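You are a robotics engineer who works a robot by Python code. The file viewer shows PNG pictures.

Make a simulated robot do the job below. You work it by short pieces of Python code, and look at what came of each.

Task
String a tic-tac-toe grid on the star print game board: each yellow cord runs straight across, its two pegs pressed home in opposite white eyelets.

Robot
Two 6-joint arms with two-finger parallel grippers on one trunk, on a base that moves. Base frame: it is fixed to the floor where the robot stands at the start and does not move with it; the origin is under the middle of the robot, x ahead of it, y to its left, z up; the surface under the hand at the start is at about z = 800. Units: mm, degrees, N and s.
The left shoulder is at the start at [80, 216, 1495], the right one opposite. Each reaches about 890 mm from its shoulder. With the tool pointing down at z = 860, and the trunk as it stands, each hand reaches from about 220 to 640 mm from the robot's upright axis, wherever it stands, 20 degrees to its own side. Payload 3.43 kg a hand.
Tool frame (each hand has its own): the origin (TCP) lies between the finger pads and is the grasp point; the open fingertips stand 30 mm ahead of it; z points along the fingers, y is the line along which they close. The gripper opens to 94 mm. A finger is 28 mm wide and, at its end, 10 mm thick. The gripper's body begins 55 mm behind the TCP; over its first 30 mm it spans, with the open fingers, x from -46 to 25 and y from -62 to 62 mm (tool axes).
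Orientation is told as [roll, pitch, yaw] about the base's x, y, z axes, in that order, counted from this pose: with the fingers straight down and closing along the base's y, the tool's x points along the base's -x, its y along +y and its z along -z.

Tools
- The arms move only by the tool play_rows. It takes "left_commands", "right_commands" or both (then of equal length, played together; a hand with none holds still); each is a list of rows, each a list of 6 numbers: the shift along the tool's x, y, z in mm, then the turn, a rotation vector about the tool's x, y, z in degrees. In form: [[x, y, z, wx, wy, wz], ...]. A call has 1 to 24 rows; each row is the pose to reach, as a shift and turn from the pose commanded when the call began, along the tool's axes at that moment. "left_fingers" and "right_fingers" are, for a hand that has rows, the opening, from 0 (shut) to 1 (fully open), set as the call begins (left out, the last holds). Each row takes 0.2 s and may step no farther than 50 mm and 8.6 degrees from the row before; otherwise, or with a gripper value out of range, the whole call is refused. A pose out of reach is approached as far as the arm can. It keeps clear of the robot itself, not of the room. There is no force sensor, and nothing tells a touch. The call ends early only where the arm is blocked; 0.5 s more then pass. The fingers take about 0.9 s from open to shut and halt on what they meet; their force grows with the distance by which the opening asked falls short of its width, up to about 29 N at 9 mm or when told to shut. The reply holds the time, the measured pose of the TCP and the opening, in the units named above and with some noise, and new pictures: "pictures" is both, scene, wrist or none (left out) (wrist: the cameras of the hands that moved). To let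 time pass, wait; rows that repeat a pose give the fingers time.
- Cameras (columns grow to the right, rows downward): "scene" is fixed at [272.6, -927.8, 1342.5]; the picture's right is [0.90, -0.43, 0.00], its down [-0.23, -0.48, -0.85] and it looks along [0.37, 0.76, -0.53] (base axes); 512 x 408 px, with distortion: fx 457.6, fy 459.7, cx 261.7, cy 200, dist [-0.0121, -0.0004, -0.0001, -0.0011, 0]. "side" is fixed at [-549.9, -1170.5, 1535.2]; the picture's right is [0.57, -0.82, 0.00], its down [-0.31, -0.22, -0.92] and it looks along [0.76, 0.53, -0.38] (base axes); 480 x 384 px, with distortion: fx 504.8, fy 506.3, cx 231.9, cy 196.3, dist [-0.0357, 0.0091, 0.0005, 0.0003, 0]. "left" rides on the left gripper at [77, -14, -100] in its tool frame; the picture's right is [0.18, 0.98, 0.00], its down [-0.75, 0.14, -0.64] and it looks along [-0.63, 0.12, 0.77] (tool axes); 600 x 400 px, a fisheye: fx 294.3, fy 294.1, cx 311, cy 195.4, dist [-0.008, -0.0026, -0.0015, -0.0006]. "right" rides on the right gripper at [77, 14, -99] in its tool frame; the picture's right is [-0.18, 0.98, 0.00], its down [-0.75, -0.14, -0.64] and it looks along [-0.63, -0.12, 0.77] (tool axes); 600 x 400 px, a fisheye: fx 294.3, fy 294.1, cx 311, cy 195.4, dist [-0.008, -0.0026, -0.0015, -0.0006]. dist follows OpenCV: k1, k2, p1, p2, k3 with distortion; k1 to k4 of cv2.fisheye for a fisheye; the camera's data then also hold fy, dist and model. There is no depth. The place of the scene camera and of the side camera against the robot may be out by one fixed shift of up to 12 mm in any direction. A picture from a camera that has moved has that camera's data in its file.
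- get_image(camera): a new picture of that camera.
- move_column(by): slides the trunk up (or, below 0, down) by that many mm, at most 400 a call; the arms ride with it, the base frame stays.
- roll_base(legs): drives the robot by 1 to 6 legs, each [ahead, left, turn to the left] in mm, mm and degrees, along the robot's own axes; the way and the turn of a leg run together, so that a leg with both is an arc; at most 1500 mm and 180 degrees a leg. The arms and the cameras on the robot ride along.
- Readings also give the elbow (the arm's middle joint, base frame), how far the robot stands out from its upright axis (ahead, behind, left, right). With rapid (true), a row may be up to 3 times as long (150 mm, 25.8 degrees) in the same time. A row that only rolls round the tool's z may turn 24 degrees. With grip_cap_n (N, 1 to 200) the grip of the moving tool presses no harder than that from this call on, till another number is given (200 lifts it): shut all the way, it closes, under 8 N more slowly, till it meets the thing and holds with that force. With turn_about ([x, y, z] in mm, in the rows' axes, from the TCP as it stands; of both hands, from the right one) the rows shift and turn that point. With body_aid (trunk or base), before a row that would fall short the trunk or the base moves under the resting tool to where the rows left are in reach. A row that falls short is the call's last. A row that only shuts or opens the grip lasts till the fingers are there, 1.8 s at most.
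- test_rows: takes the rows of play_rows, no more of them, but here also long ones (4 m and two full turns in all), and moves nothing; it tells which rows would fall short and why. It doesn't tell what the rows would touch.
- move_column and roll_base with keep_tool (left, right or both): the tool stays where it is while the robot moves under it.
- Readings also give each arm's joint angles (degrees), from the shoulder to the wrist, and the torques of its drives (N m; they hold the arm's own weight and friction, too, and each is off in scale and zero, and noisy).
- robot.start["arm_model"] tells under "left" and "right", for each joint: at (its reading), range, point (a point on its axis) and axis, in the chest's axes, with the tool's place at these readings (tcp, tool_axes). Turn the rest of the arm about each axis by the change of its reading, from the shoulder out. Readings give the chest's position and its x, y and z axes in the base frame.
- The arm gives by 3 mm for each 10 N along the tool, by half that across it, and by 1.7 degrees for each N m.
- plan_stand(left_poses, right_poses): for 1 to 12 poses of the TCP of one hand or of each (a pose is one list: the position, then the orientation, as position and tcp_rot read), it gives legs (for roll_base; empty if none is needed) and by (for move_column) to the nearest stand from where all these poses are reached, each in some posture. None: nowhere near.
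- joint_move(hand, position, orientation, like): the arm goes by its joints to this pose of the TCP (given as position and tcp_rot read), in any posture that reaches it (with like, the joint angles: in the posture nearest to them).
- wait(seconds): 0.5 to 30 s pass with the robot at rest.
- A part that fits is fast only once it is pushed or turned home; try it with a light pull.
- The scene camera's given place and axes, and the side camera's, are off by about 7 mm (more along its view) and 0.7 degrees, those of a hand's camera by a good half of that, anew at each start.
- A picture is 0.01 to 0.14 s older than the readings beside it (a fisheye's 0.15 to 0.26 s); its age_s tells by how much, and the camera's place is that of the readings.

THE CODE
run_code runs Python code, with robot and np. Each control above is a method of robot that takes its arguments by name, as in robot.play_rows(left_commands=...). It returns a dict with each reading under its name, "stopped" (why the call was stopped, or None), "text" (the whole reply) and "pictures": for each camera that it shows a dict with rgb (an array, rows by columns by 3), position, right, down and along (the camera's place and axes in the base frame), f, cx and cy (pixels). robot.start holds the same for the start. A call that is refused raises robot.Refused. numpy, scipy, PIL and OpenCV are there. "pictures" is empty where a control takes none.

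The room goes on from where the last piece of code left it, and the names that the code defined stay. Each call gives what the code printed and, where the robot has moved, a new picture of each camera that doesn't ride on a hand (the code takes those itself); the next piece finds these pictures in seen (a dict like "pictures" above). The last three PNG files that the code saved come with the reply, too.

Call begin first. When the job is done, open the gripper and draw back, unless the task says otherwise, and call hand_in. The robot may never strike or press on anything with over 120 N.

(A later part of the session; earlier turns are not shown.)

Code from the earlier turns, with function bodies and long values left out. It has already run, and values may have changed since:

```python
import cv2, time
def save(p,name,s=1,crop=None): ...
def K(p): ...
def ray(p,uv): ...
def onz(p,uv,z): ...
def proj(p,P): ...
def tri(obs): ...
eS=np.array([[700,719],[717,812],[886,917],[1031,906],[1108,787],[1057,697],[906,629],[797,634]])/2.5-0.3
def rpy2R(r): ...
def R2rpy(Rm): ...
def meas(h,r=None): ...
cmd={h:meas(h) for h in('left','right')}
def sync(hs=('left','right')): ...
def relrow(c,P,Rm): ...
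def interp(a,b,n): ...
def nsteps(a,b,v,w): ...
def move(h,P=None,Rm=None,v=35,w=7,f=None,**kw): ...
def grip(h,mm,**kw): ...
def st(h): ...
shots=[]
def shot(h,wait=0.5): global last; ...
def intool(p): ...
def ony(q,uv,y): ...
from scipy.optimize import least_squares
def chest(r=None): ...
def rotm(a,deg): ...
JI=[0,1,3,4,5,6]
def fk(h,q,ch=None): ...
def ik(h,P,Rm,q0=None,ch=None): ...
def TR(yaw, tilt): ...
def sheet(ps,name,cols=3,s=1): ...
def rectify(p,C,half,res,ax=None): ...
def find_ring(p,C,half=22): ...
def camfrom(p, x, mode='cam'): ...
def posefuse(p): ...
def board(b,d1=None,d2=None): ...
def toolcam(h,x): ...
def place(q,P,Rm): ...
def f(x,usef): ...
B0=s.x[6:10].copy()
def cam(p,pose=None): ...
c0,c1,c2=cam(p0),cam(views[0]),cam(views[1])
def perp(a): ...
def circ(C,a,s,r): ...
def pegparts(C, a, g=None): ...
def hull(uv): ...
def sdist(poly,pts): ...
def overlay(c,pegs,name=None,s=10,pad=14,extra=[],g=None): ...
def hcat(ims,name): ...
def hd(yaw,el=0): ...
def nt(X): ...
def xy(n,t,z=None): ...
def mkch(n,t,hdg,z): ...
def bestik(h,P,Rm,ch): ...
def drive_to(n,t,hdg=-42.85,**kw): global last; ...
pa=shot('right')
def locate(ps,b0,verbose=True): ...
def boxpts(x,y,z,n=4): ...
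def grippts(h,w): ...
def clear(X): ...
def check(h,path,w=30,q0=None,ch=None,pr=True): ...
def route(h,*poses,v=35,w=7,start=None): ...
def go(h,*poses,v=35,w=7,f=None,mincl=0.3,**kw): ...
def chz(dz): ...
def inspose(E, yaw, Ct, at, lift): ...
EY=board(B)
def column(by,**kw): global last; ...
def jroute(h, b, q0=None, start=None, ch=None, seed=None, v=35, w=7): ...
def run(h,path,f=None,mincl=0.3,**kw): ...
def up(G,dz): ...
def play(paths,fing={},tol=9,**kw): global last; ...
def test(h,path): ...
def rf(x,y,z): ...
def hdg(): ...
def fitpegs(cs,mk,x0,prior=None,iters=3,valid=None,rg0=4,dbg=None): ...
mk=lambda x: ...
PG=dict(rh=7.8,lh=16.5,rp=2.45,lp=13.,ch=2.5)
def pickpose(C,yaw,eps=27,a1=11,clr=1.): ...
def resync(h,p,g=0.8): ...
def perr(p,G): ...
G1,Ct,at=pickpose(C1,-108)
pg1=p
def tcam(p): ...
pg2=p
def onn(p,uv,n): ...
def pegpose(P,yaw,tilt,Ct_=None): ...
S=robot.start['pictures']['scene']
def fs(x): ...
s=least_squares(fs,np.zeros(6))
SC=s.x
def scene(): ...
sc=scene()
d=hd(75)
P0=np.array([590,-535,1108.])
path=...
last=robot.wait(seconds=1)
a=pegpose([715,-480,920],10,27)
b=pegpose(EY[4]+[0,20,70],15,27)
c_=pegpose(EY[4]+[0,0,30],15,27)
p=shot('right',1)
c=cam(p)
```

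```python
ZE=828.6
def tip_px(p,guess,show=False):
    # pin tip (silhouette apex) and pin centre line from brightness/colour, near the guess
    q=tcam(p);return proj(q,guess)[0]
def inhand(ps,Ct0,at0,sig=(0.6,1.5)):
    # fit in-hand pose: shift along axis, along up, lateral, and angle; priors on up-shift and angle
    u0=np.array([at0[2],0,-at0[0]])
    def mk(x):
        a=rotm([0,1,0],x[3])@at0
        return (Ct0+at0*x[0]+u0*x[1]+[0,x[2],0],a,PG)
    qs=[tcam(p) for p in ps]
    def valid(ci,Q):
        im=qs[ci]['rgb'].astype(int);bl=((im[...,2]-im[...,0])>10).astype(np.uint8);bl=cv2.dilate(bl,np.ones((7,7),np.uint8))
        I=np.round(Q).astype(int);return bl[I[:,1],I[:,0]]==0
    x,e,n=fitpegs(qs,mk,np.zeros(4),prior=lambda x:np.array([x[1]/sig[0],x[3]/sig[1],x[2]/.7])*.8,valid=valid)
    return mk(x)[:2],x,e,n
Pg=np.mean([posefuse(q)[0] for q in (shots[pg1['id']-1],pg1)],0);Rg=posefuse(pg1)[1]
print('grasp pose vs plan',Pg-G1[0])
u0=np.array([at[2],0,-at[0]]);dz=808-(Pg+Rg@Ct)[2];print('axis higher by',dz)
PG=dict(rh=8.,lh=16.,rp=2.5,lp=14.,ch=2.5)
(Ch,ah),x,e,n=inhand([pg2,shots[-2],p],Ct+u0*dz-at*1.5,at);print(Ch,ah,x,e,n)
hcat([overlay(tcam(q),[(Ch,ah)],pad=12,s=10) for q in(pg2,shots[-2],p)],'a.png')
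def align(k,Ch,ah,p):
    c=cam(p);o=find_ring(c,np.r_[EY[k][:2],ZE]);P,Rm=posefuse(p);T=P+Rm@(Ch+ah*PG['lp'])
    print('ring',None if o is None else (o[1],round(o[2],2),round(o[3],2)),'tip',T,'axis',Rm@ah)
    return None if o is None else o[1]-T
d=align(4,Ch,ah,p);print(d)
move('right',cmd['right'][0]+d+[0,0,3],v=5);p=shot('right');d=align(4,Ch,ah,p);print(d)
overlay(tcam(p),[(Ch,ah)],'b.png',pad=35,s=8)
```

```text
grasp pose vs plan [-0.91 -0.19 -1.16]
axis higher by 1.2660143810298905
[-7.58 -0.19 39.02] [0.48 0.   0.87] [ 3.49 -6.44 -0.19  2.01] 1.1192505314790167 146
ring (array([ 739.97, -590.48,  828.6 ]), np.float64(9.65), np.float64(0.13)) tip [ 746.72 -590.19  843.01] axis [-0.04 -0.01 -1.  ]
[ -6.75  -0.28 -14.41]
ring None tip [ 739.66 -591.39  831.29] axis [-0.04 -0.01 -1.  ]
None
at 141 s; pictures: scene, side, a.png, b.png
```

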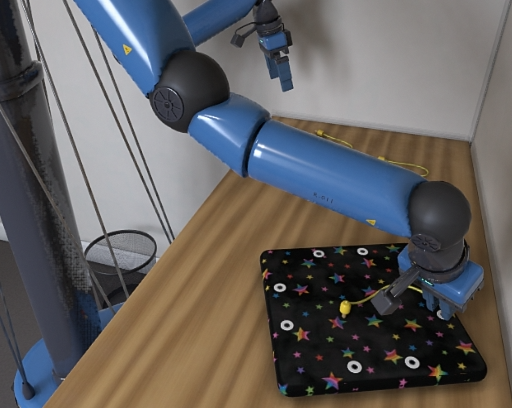

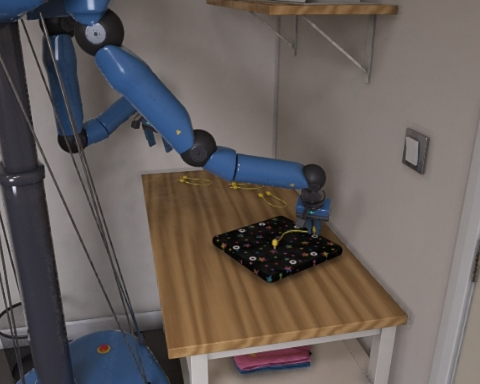

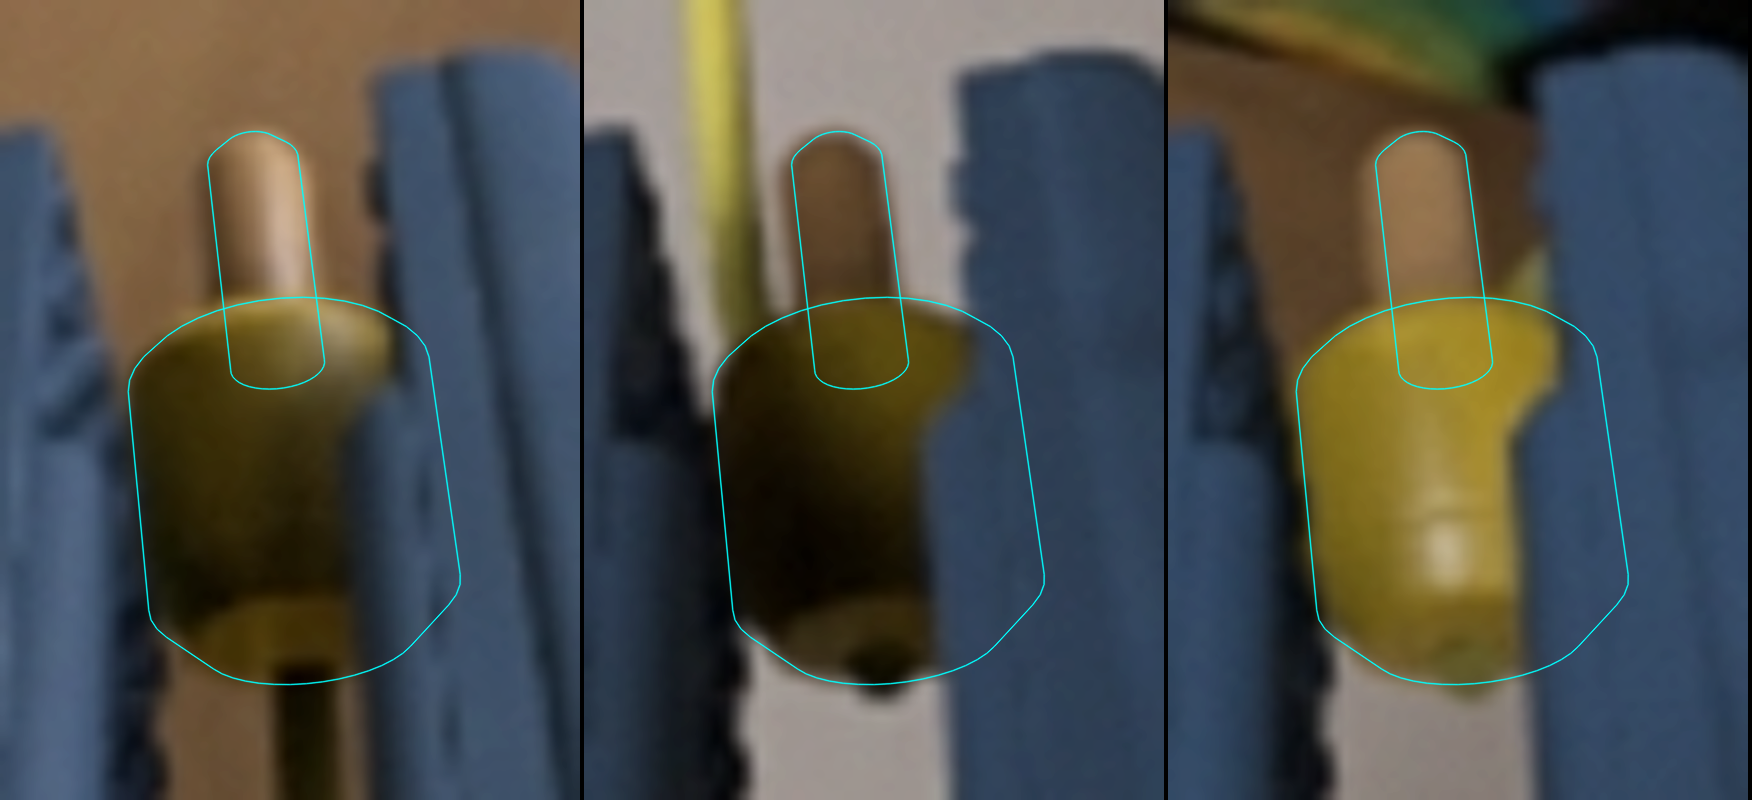

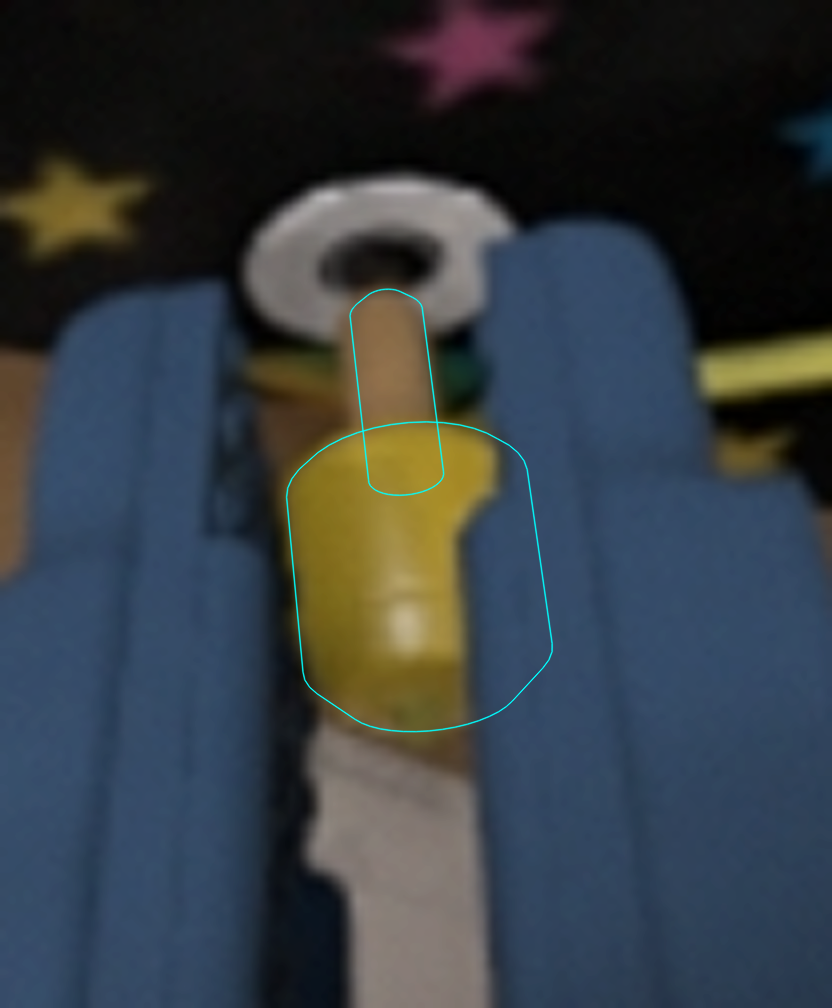

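```python
pw=shots[p['id']-2]  # against the wall
def ring2(c,C,r0=9.8,dbg=False):
    C=np.array(C,float);im=c['rgb'].astype(np.float32);W=im.min(2);r=r0
    for it,rg in enumerate((4,2,1.2)):
        ph=np.linspace(0,2*np.pi,90,endpoint=False);t=np.arange(-rg-1.5,rg+1.51,.1)
        P=C+(r+t)[None,:,None]*np.stack([np.cos(ph),np.sin(ph),0*ph],1)[:,None,:]
        uv=proj(c,P.reshape(-1,3)).reshape(90,-1,2).astype(np.float32)
        V=cv2.remap(im,uv[...,0],uv[...,1],cv2.INTER_LINEAR);w=V.min(2);pts=[]
        for i in range(90):
            g=w[i,:-24]-w[i,24:];j=g.argmax()
            a,b=V[i,j],V[i,min(j+28,len(t)-1)]
            if g[j]<55 or a.max()-a.min()>.2*a.max() or b.max()>50 or b[2]-b[0]>14: continue
            mid=(w[i,j]+w[i,j+24])/2;seg=w[i,j:j+25];k=np.argmax(seg<mid)
            if k==0: continue
            tt=t[j+k-1]+.1*(seg[k-1]-mid)/(seg[k-1]-seg[k]);pts.append(C[:2]+(r+tt)*np.array([np.cos(ph[i]),np.sin(ph[i])]))
        if len(pts)<15: return None
        Q=np.array(pts)
        s=least_squares(lambda x:np.r_[np.linalg.norm(Q-x[:2],axis=1)-x[2],(x[2]-r0)*3],np.r_[C[:2],r],loss='soft_l1',f_scale=.15)
        C[:2]=s.x[:2];r=s.x[2]
    return proj(c,C)[0],C,r,np.sqrt(np.mean(s.fun**2)),len(Q)
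print([ring2(cam(pa),np.r_[EY[k][:2],ZE])[1:] for k in(0,1,2)])
def nofinger(qs):
    def valid(ci,Q):
        im=qs[ci]['rgb'].astype(int);bl=((im[...,2]-im[...,0])>10).astype(np.uint8);bl=cv2.dilate(bl,np.ones((7,7),np.uint8))
        I=np.round(Q).astype(int);return bl[I[:,1],I[:,0]]==0
    return valid
PG=dict(rh=8.,lh=15.5,rp=3.,lp=14.,ch=2.5)
Cn=Ct+u0*dz
ims=[]
for s_ in(-1.0,):
    Ch=Cn+at*s_+[0,-.2,0];ah=at
    ims+=[overlay(tcam(q),[(Ch,ah)],pad=12,s=10) for q in(pg2,pw,p)]
hcat(ims,'a.png')
def align(k,Ch,ah,p):
    c=cam(p);o=ring2(c,np.r_[EY[k][:2],ZE]);P,Rm=posefuse(p);T=P+Rm@(Ch+ah*PG['lp'])
    print('ring',None if o is None else (o[1],round(o[2],2),round(o[3],2),o[4]),'tip',T,'axis',Rm@ah)
    return None if o is None else o[1]-T
print(align(4,Ch,ah,p))
hcat([overlay(cc,[(np.array([519.7,-304.2,808]),hd(-108))],pad=8) for cc in(c0,c1,c2)],'b.png')
```

```text
[(array([ 544.  , -433.71,  828.6 ]), np.float64(9.724094106552595), np.float64(0.07204048393053725), 90), (array([ 516.19, -508.77,  828.6 ]), np.float64(9.714757705365855), np.float64(0.08605602851553242), 90), (array([ 563.25, -611.59,  828.6 ]), np.float64(9.849294571898335), np.float64(0.19995414289001623), 90)]
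ring (array([ 739.01, -591.31,  828.6 ]), np.float64(9.69), np.float64(0.13), 59) tip [ 733.93 -592.96  834.29] axis [-0.  0. -1.]
[ 5.07  1.65 -5.69]
at 141 s; pictures: a.png, b.png
```

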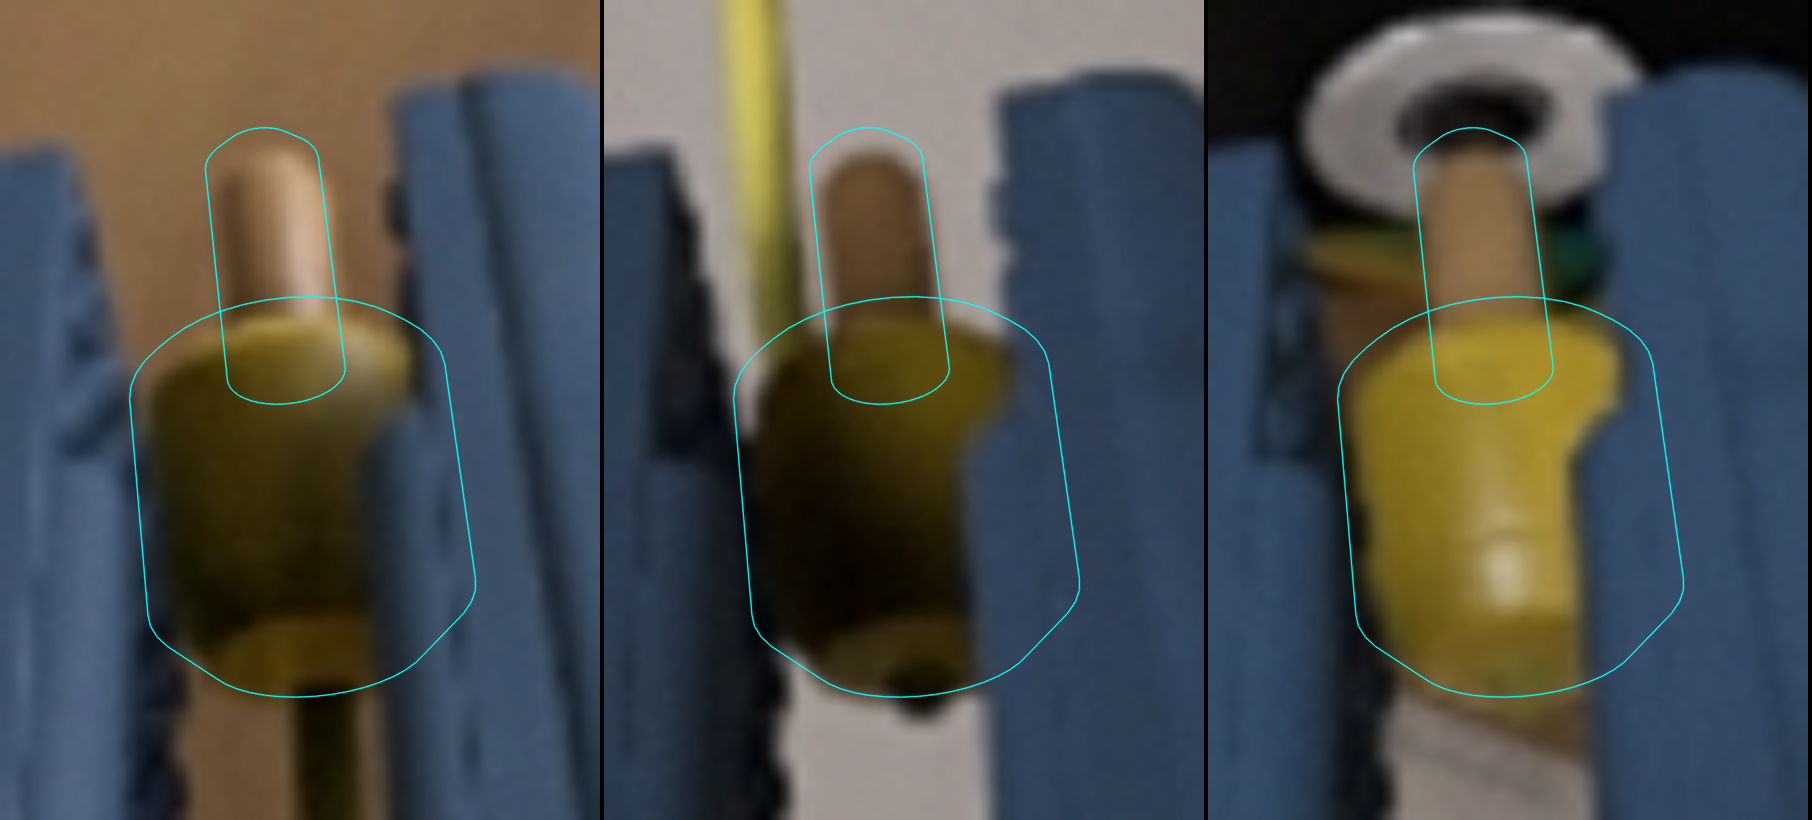

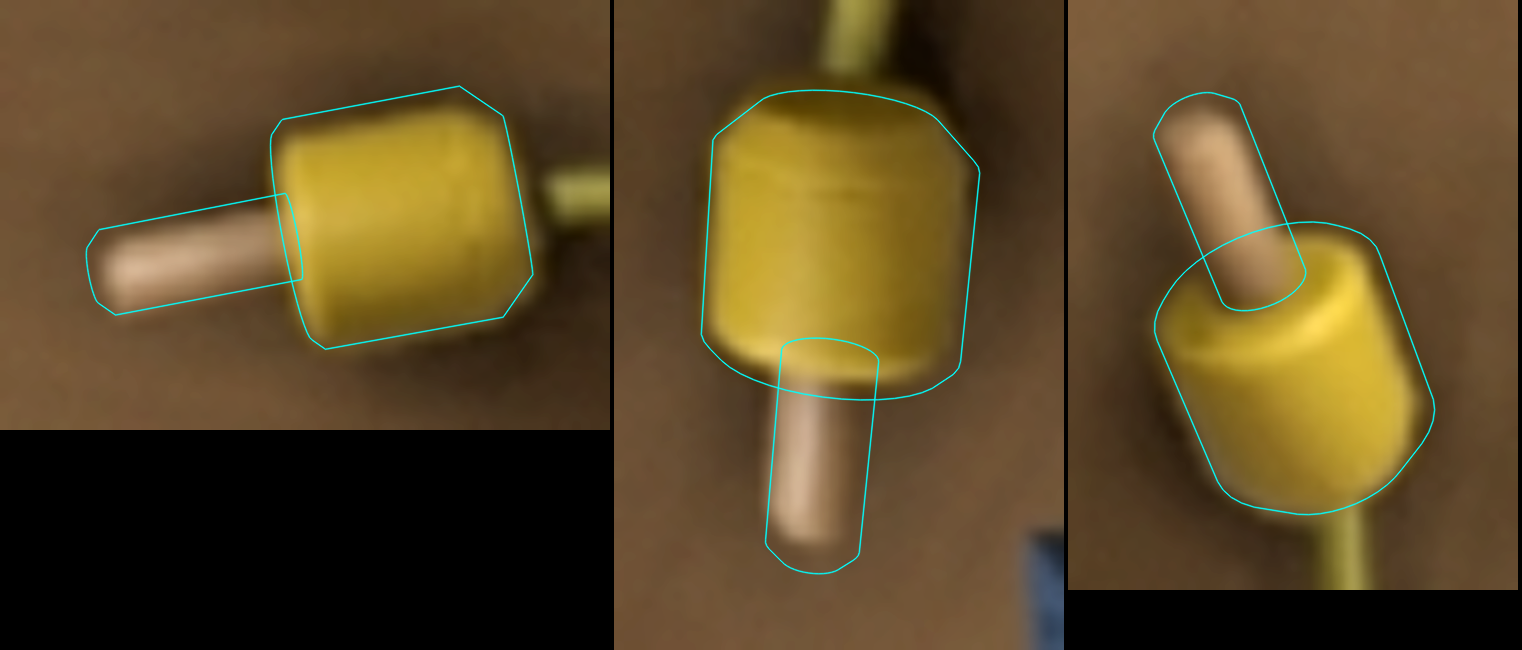

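```python
PG=dict(rh=7.5,lh=15.5,rp=2.7,lp=13.7,ch=2.5)
def pegparts(C,a,g=None):
    g=g or PG
    H=np.vstack([circ(C,a,0,g['rh']-1.4),circ(C,a,-.45,g['rh']-.45),circ(C,a,-1.4,g['rh']),circ(C,a,-g['lh']+g['ch'],g['rh']),circ(C,a,-g['lh'],g['rh']-g['ch']+.5)])
    Pn=np.vstack([circ(C,a,0,g['rp']),circ(C,a,g['lp']-1,g['rp']),circ(C,a,g['lp'],g['rp']-.9)])
    return H,Pn
def pinfit(q,C,a,dirs,iters=3):
    # shift C along dirs so that the pin's outline matches colour edges (any polarity)
    im=q['rgb'].astype(np.float32);x=np.zeros(len(dirs));D=np.array(dirs,float)
    for it in range(iters):
        H,P=[hull(proj(q,X)) for X in pegparts(C+x@D,a)]
        Pc=np.vstack([P,P[:1]]);d=np.r_[0,np.cumsum(np.linalg.norm(np.diff(Pc,axis=0),axis=1))]
        ss=np.arange(0,d[-1],.5);Q=np.c_[np.interp(ss,d,Pc[:,0]),np.interp(ss,d,Pc[:,1])]
        T=np.roll(Q,-2,0)-np.roll(Q,2,0);N=np.c_[T[:,1],-T[:,0]];N/=np.linalg.norm(N,axis=1,keepdims=True)
        ok=sdist(H,Q)>2.5;rg=3.5 if it==0 else 2;t=np.arange(-rg-1,rg+1.01,.125);ed=[]
        for qq,nn in zip(Q[ok],N[ok]):
            uv=(qq+t[:,None]*nn).astype(np.float32);pr=cv2.remap(im,uv[None,:,0],uv[None,:,1],cv2.INTER_CUBIC)[0]
            gr=np.linalg.norm(pr[:-16]-pr[16:],axis=1);j=gr.argmax()
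            if gr[j]>25 and 0<j<len(gr)-1: ed.append(qq+t[j+8]*nn)
        ed=np.array(ed)
        s=least_squares(lambda y:sdist(hull(proj(q,pegparts(C+(y-1)@D,a)[1])),ed),x+1,loss='soft_l1',f_scale=.3,diff_step=1e-3);x=s.x-1
    return C+x@D,x,np.sqrt(np.mean(s.fun**2)),np.mean(s.fun),len(ed)
Cn=Ct+u0*(dz-.5)-at*1.5
for q in(pg1,pg2,pw,p): print(pinfit(tcam(q),Cn,at,[at,[0,1,0]]))
Ch=pinfit(tcam(pw),Cn,at,[at,[0,1,0]])[0]
d=align(4,Ch,ah,p);print(d);resync('right',p,.5)
move('right',cmd['right'][0]+d+[0,0,2.5],v=3);p=shot('right');d=align(4,Ch,ah,p);print(d)
overlay(tcam(p),[(Ch,ah)],'b.png',pad=25,s=10)
```

```text
(array([-4.04,  0.53, 32.88]), array([-0.37,  0.53]), np.float64(0.3246426670733073), np.float64(-0.04054102331568945), 45)
(array([-3.97, -0.04, 33.01]), array([-0.23, -0.04]), np.float64(0.3262246012301073), np.float64(0.14843385689260089), 69)
(array([-4.02, -0.07, 32.91]), array([-0.34, -0.07]), np.float64(0.15082380963568817), np.float64(0.012758516419197197), 68)
(array([-3.93, -0.09, 33.1 ]), array([-0.13, -0.09]), np.float64(0.4627412944965244), np.float64(0.230036821674066), 69)
ring (array([ 739.01, -591.31,  828.6 ]), np.float64(9.69), np.float64(0.13), 59) tip [ 734.39 -592.71  835.43] axis [-0.  0. -1.]
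[ 4.62  1.4  -6.83]
ring (array([ 740.73, -591.26,  828.6 ]), np.float64(9.77), np.float64(0.14), 46) tip [ 739.71 -591.02  831.64] axis [-0.  0. -1.]
[ 1.02 -0.24 -3.04]
at 142 s; pictures: scene, side, b.png
```

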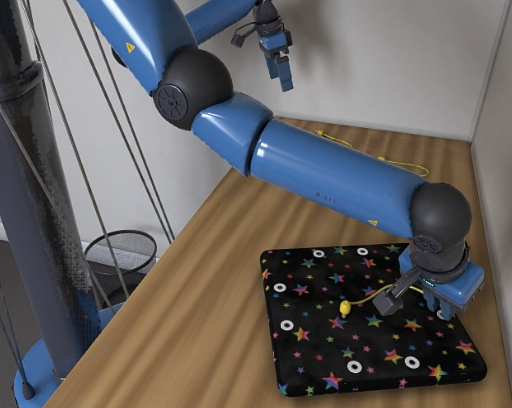

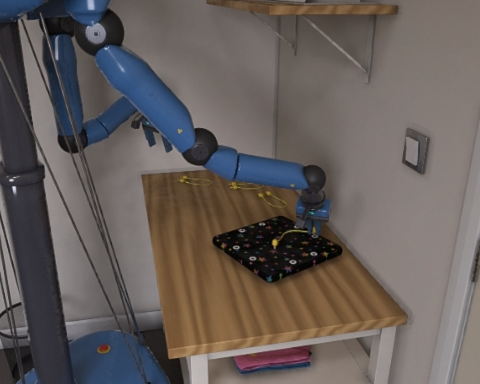

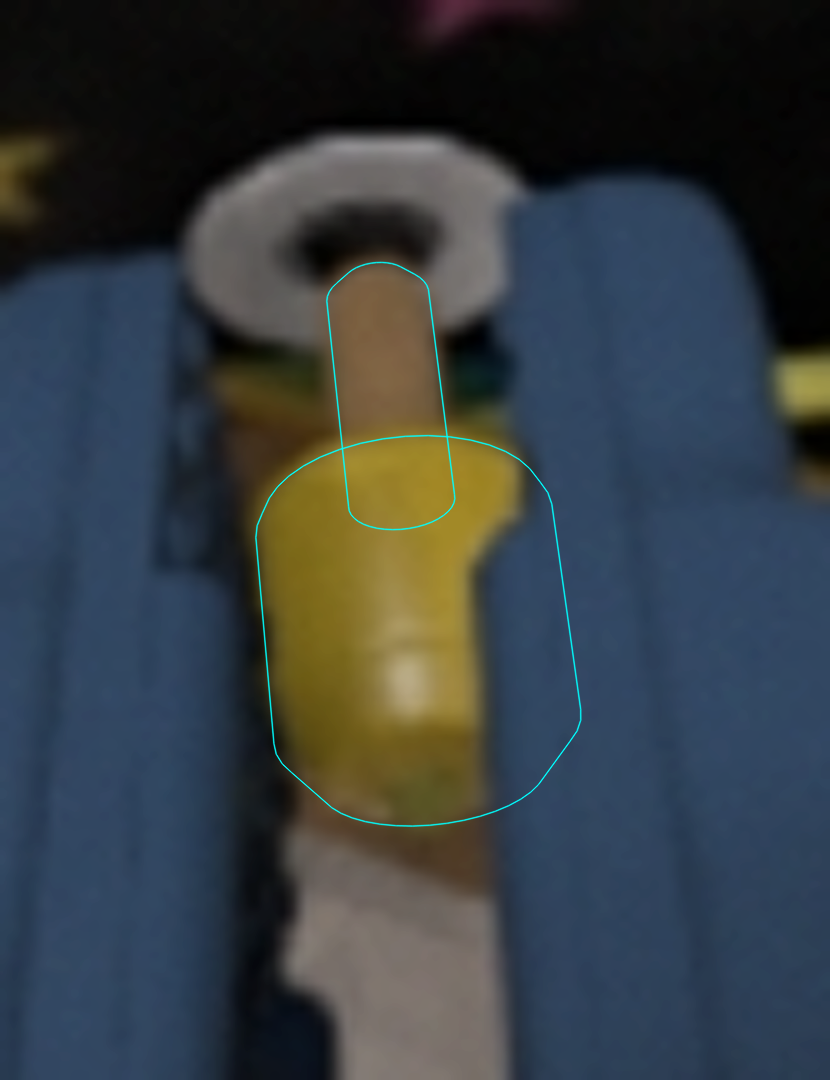

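```python
ims=[]
tq=lambda h:np.array(last[h+'_joint torques'])
print(tq('right'))
move('right',cmd['right'][0]+[.5,-.4,0],v=3)
for dzz in(-4,-3):
    move('right',cmd['right'][0]+[0,0,dzz],v=1.5);p=shot('right');d=align(4,Ch,ah,p);print(d,tq('right'),last['right_width'])
    ims.append(overlay(tcam(p),[(Ch,ah)],pad=22,s=9))
hcat(ims,'b.png')
```

```text
[ 0.09 18.6   0.23  6.73  0.4   0.04  0.09]
ring (array([ 740.67, -590.72,  828.6 ]), np.float64(9.89), np.float64(0.11), 33) tip [ 739.51 -591.05  827.95] axis [-0.  0. -1.]
[1.15 0.33 0.65] [-0.25 18.62  0.02  6.69  0.39  0.08  0.12] 13.5
ring (array([ 740.83, -590.62,  828.6 ]), np.float64(9.79), np.float64(0.09), 24) tip [ 741.19 -590.31  825.93] axis [ 0.  0. -1.]
[-0.36 -0.31  2.67] [ 0.72 15.87 -0.09  4.83 -0.2  -0.25  0.06] 13.5
at 146 s; pictures: scene, side, b.png
```

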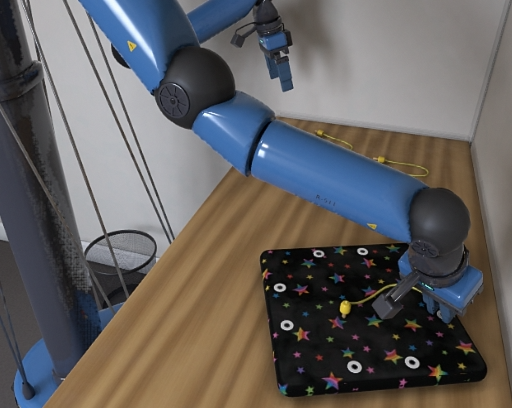

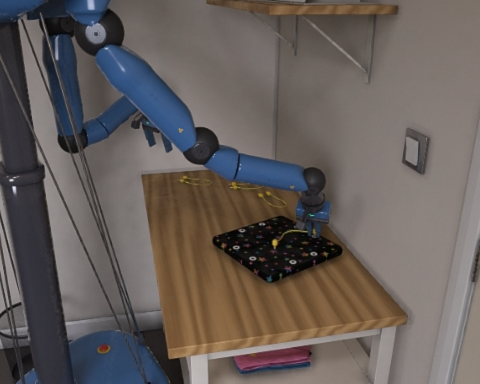

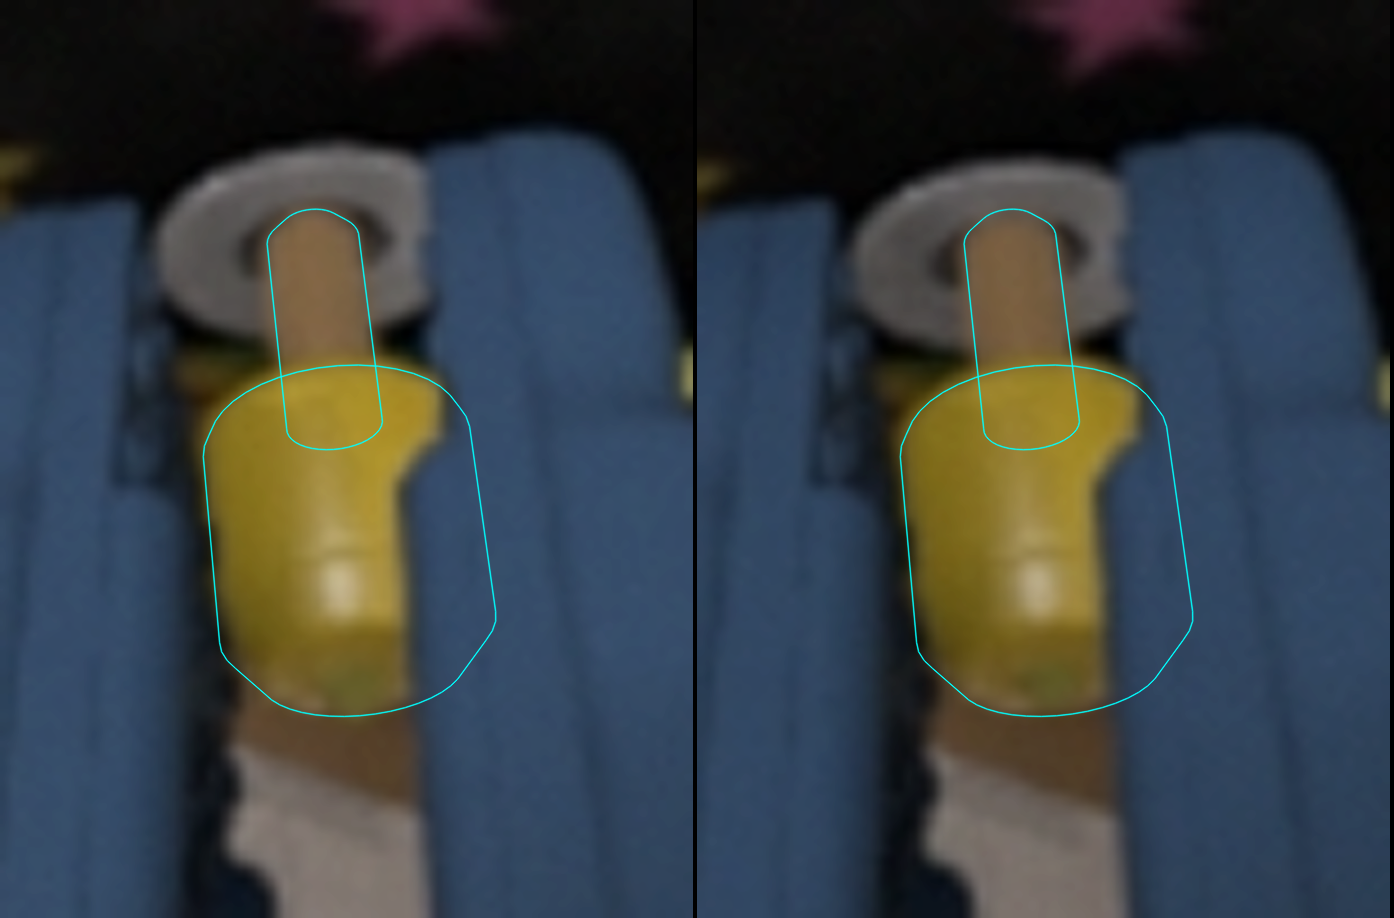

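```python
def jac(h,Pt_tool):
    q=np.array(last[h+'_joint angles']);J=[]
    def pt(q): P,Rm,_=fk(h,q);return P+Rm@Pt_tool
    for j in JI:
        d=np.zeros(7);d[j]=.1;J.append((pt(q+d)-pt(q-d))/np.radians(.2)/1000)
    return np.array(J)
def force(h,t0,Pt_tool):
    J=jac(h,Pt_tool);dt=(tq(h)-t0)[JI];w=1/np.array([.3,.3,.15,.06,.06,.06])
    F=np.linalg.lstsq(J*w[:,None],-dt*w,rcond=None)[0];return F,(dt+J@F)
t0=np.array([-.08,18.61,.1,6.71,.395,.06,.1]);tipt=Ch+ah*PG['lp']
print(jac('right',tipt));print(force('right',t0,tipt))
```

```text
[[-0.37 -0.45  0.  ]
 [ 0.4  -0.47  0.58]
 [ 0.22 -0.25  0.35]
 [ 0.17  0.12  0.1 ]
 [ 0.13 -0.21  0.03]
 [-0.    0.   -0.  ]]
(array([ 1.35, -0.04,  4.11]), array([ 0.32,  0.19, -0.15,  0.04,  0.  , -0.04]))
at 146 s; pictures: none, as the robot has not moved
```

```python
ims=[]
def tipz(p,Ch,ah): P,Rm=posefuse(p);return P+Rm@(Ch+ah*PG['lp'])
for dv in([.6,0,-1],[0,0,-2],[0,0,-2]):
    move('right',cmd['right'][0]+dv,v=1);p=shot('right');F,res=force('right',t0,tipt)
    print('tip',tipz(p,Ch,ah),'cmd',cmd['right'][0]+cmd['right'][1]@tipt,'F',F,last['right_width'])
    ims.append(overlay(tcam(p),[(Ch,ah)],pad=22,s=7))
    if F[2]>18: break
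hcat(ims,'b.png')
```

```text
tip [ 739.53 -590.6   823.82] cmd [ 740.14 -591.34  823.24] F [0.44 0.19 2.36] 13.5
tip [ 739.8  -590.18  821.56] cmd [ 740.14 -591.34  821.24] F [0.3  0.01 1.31] 13.5
tip [ 740.61 -591.    820.47] cmd [ 740.14 -591.34  819.24] F [-0.38  0.43  3.04] 13.5
at 150 s; pictures: scene, side, b.png
```

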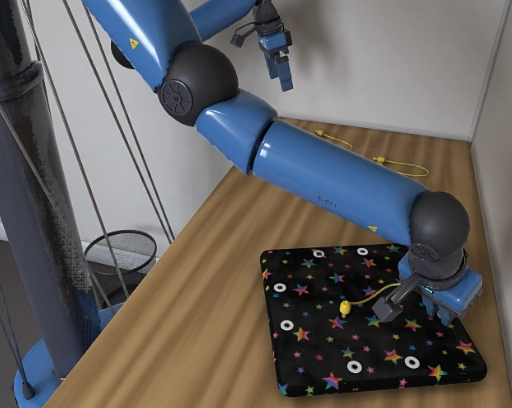

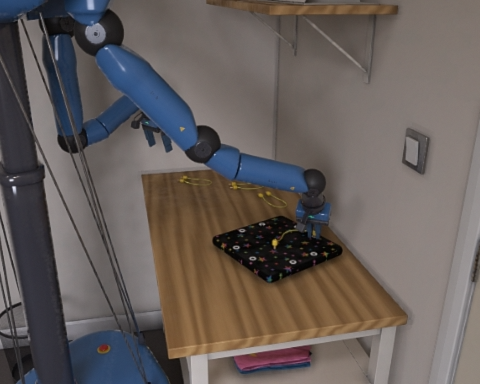

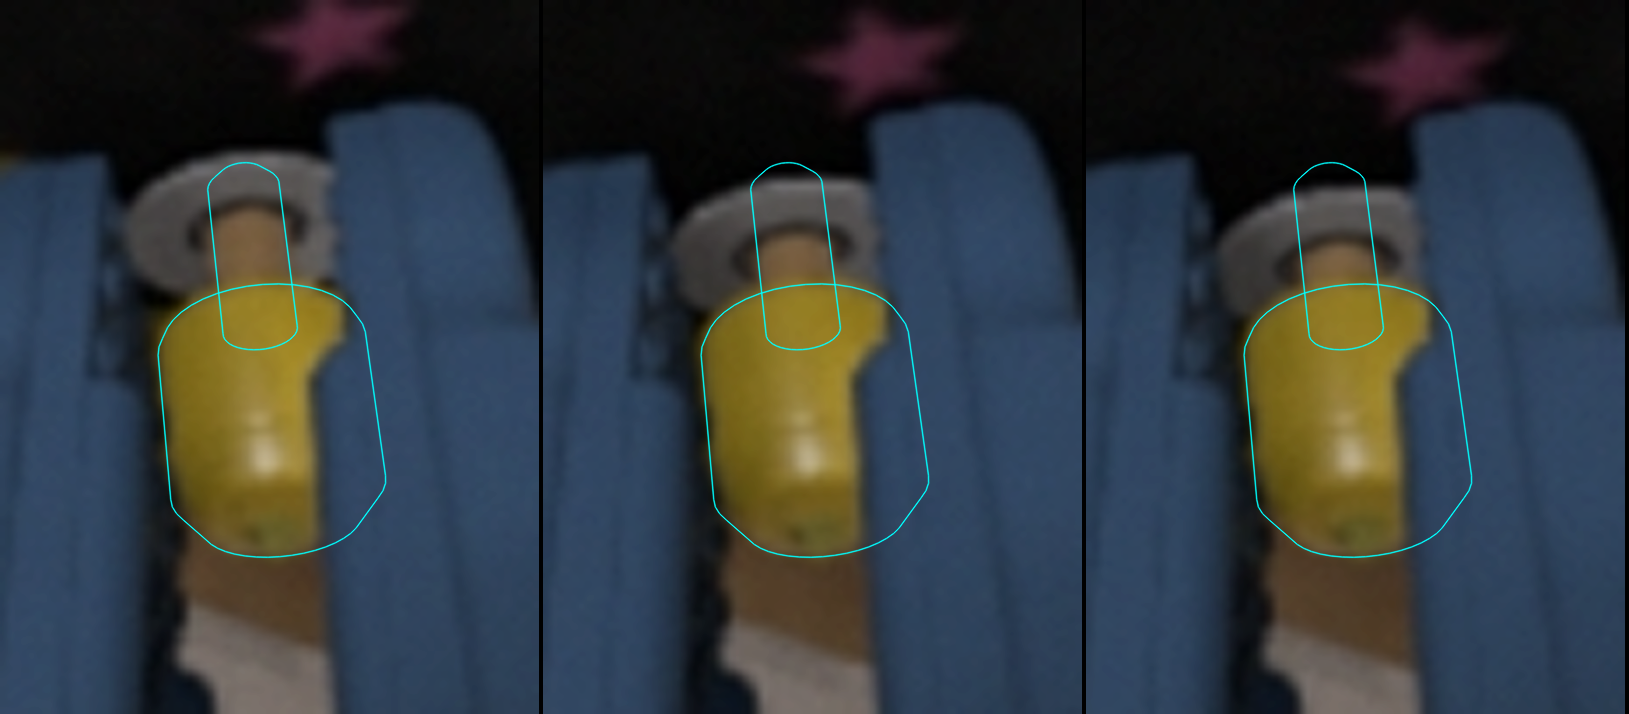

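```python
move('right',cmd['right'][0]+[0,0,.7],v=1)
grip('right',20);p=shot('right');i1=overlay(tcam(p),[(Ch,ah)],pad=22,s=8);print(force('right',t0,tipt)[0],last['right_width'])
resync('right',p,.5)
H4=np.array([740.3,-590.8,ZE])
def pushgrasp(eps=27,side=8.5,gap=1.5):
    # shoulder point in the tool frame: axis 'side' mm from the lowest corner, corner 'gap' mm above the shoulder
    e=np.radians(eps);a=np.array([np.sin(e),0,np.cos(e)]);u=np.array([a[2],0,-a[0]])
    return np.array([14,0,30.])-u*side+a*gap,a
Cp,ap=pushgrasp();print(Cp)
G=inspose(H4,15,Cp,ap,5.5);print(G[0]-cmd['right'][0])
move('right',cmd['right'][0]+[0,0,G[0][2]-cmd['right'][0][2]],v=3);move('right',*G,v=4);p=shot('right')
i2=overlay(cam(p),[(H4+[0,0,5.5],np.array([0,0,-1.]))],pad=22,s=8);hcat([i1,i2],'a.png');print(perr(p,G))
```

```text
[-0.35 -0.12  0.44] 20.2
[ 7.11  0.   35.2 ]
[8.3  2.84 7.4 ]
[-0.2  -0.16  1.14 -0.01 -0.26  0.1 ]
at 155 s; pictures: scene, side, a.png
```

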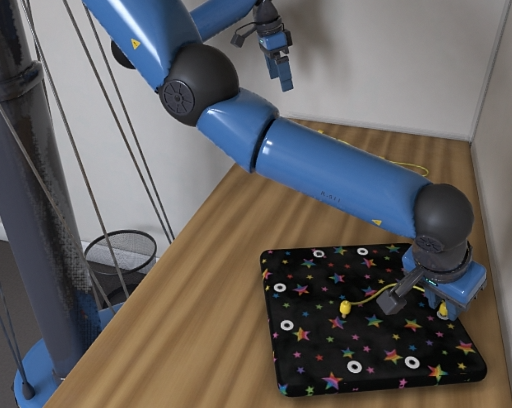

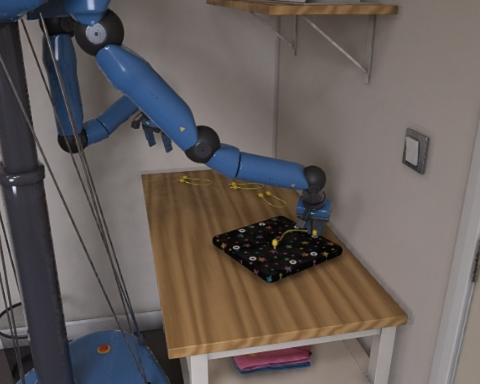

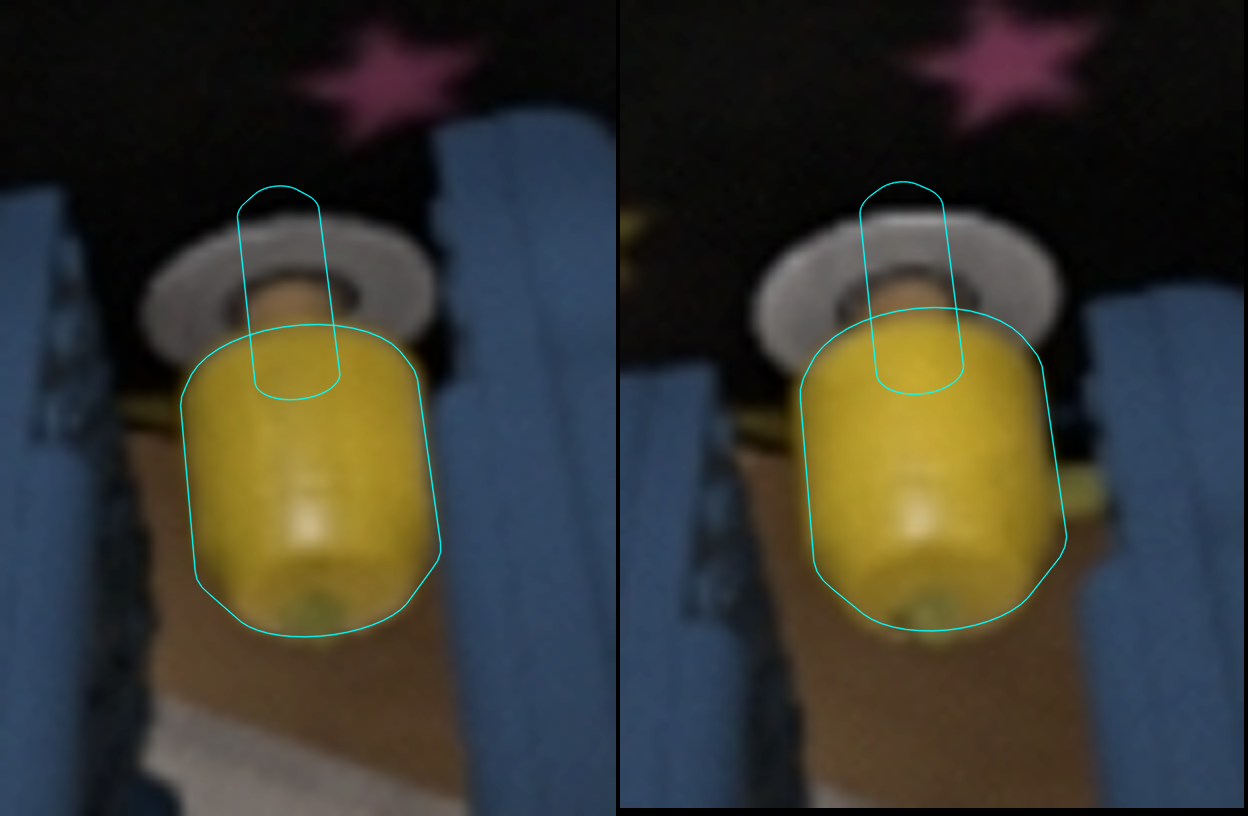

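```python
move('right',cmd['right'][0]+[0,0,-.7],v=3);last=robot.wait(seconds=.5);t0=tq('right');last=robot.wait(seconds=.5);t0=(t0+tq('right'))/2
grip('right',0);p=shot('right');print(last['right_width'],force('right',t0,Cp)[0],posefuse(p)[0]+posefuse(p)[1]@Cp)
ims=[overlay(tcam(p),[(Cp,ap)],pad=15,s=6)]
for i in range(6):
    move('right',cmd['right'][0]+[0,0,-2],v=1);p=shot('right');F,res=force('right',t0,Cp);P,Rm=posefuse(p)
    print('shoulder',P+Rm@Cp,'cmd',cmd['right'][0]+cmd['right'][1]@Cp,'F',F,last['right_width'])
    ims.append(overlay(tcam(p),[(Cp,ap)],pad=15,s=6))
    if F[2]>18: break
hcat(ims[:4],'a.png');hcat(ims[3:],'b.png')
```

```text
13.5 [-0.01 -0.6  -0.29] [ 740.03 -590.94  833.66]
shoulder [ 739.92 -591.14  832.42] cmd [ 740.3 -590.8  831.4] F [-0.8   0.42  4.65] 13.5
shoulder [ 740.42 -590.27  832.07] cmd [ 740.3 -590.8  829.4] F [0.89 0.28 5.48] 13.5
shoulder [ 741.16 -590.59  829.  ] cmd [ 740.3 -590.8  827.4] F [0.09 0.44 4.34] 13.5
shoulder [ 740.21 -590.23  828.72] cmd [ 740.3 -590.8  825.4] F [1.05 0.15 5.59] 13.5
shoulder [ 740.41 -590.41  828.34] cmd [ 740.3 -590.8  823.4] F [0.62 0.84 7.98] 13.5
shoulder [ 740.04 -590.98  827.54] cmd [ 740.3 -590.8  821.4] F [ 0.06  1.35 11.76] 13.5
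at 168 s; pictures: scene, side, a.png, b.png
```

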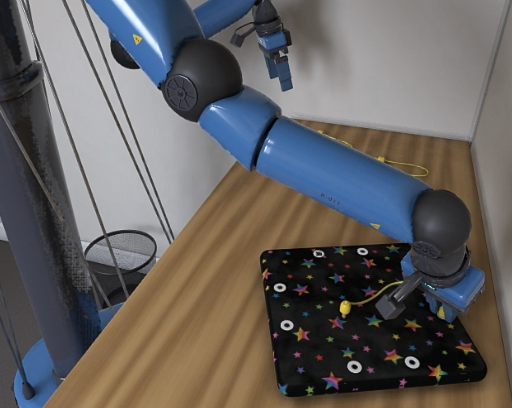

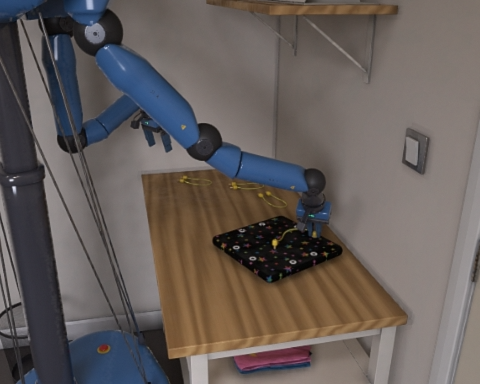

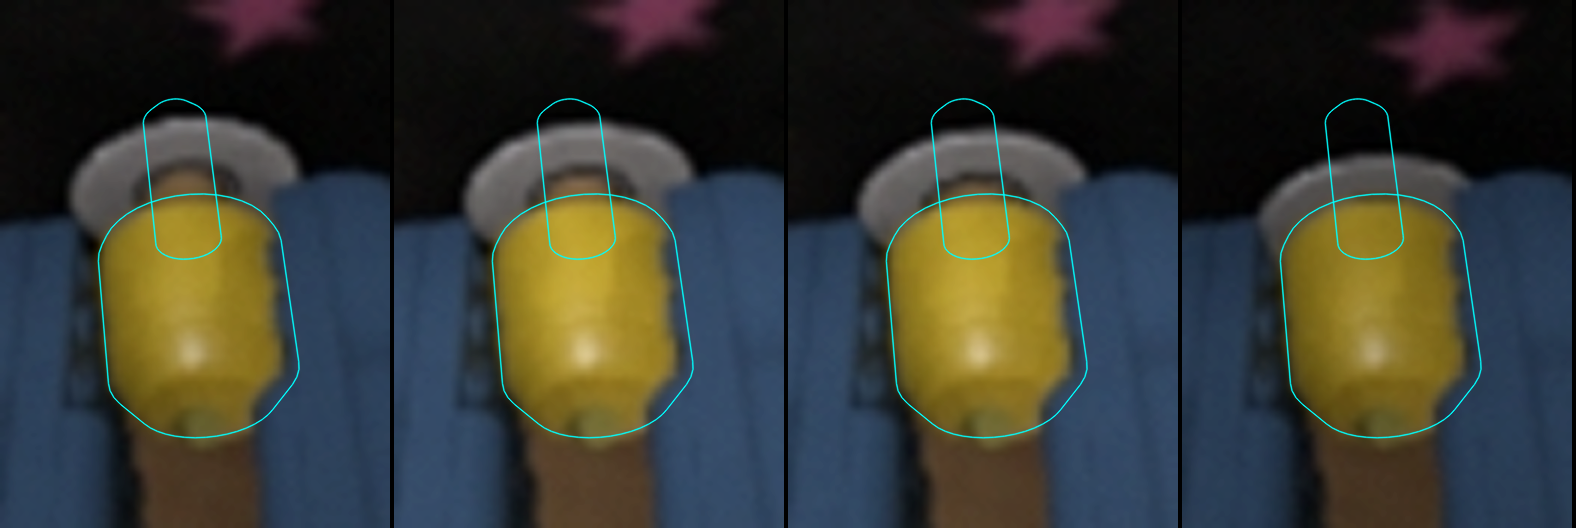

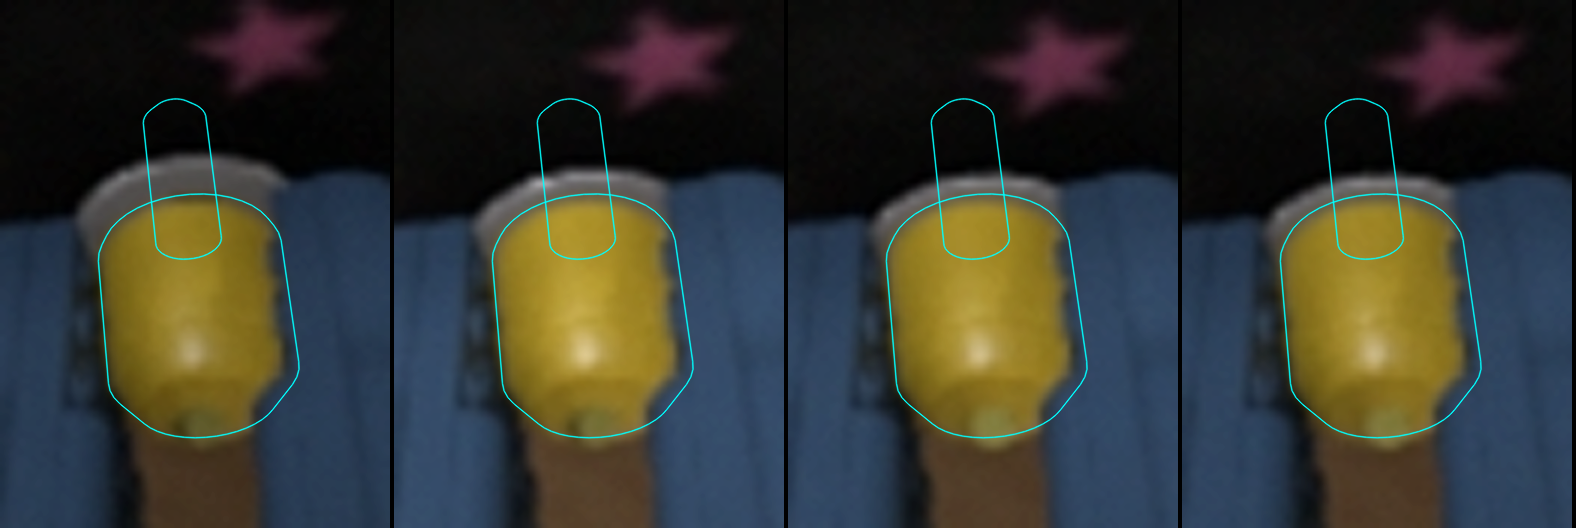

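```python
ims=[]
for dzz in(-3,8.5,2):
    move('right',cmd['right'][0]+[0,0,dzz],v=1.5);p=shot('right');F,res=force('right',t0,Cp);P,Rm=posefuse(p)
    print('shoulder',P+Rm@Cp,'cmd',cmd['right'][0]+cmd['right'][1]@Cp,'F',F,last['right_width'])
    ims.append(overlay(tcam(p),[(Cp,ap)],pad=15,s=6))
move('right',cmd['right'][0]+[0,0,-8],v=1.5);p=shot('right');print(force('right',t0,Cp)[0]);ims.append(overlay(tcam(p),[(Cp,ap)],pad=15,s=6))
hcat(ims,'a.png')
move('right',cmd['right'][0]+[0,0,6],v=2);grip('right',22)
move('right',cmd['right'][0]+[0,0,25],v=6);p=shot('right');resync('right',p)
overlay(cam(p),[(H4,np.array([0,0,-1.]))],'b.png',pad=22,s=10);save(p,'c.png',2)
```

```text
shoulder [ 741.52 -590.45  827.24] cmd [ 740.3 -590.8  818.4] F [-1.97  3.75 15.77] 13.5
shoulder [ 741.14 -589.57  826.9 ] cmd [ 740.3 -590.8  826.9] F [0.49 0.27 1.07] 13.5
shoulder [ 740.89 -590.06  827.09] cmd [ 740.3 -590.8  828.9] F [ 1.48 -0.69 -3.6 ] 13.5
[1.38 3.29 9.33]
at 178 s; pictures: scene, side, a.png, b.png, c.png
```

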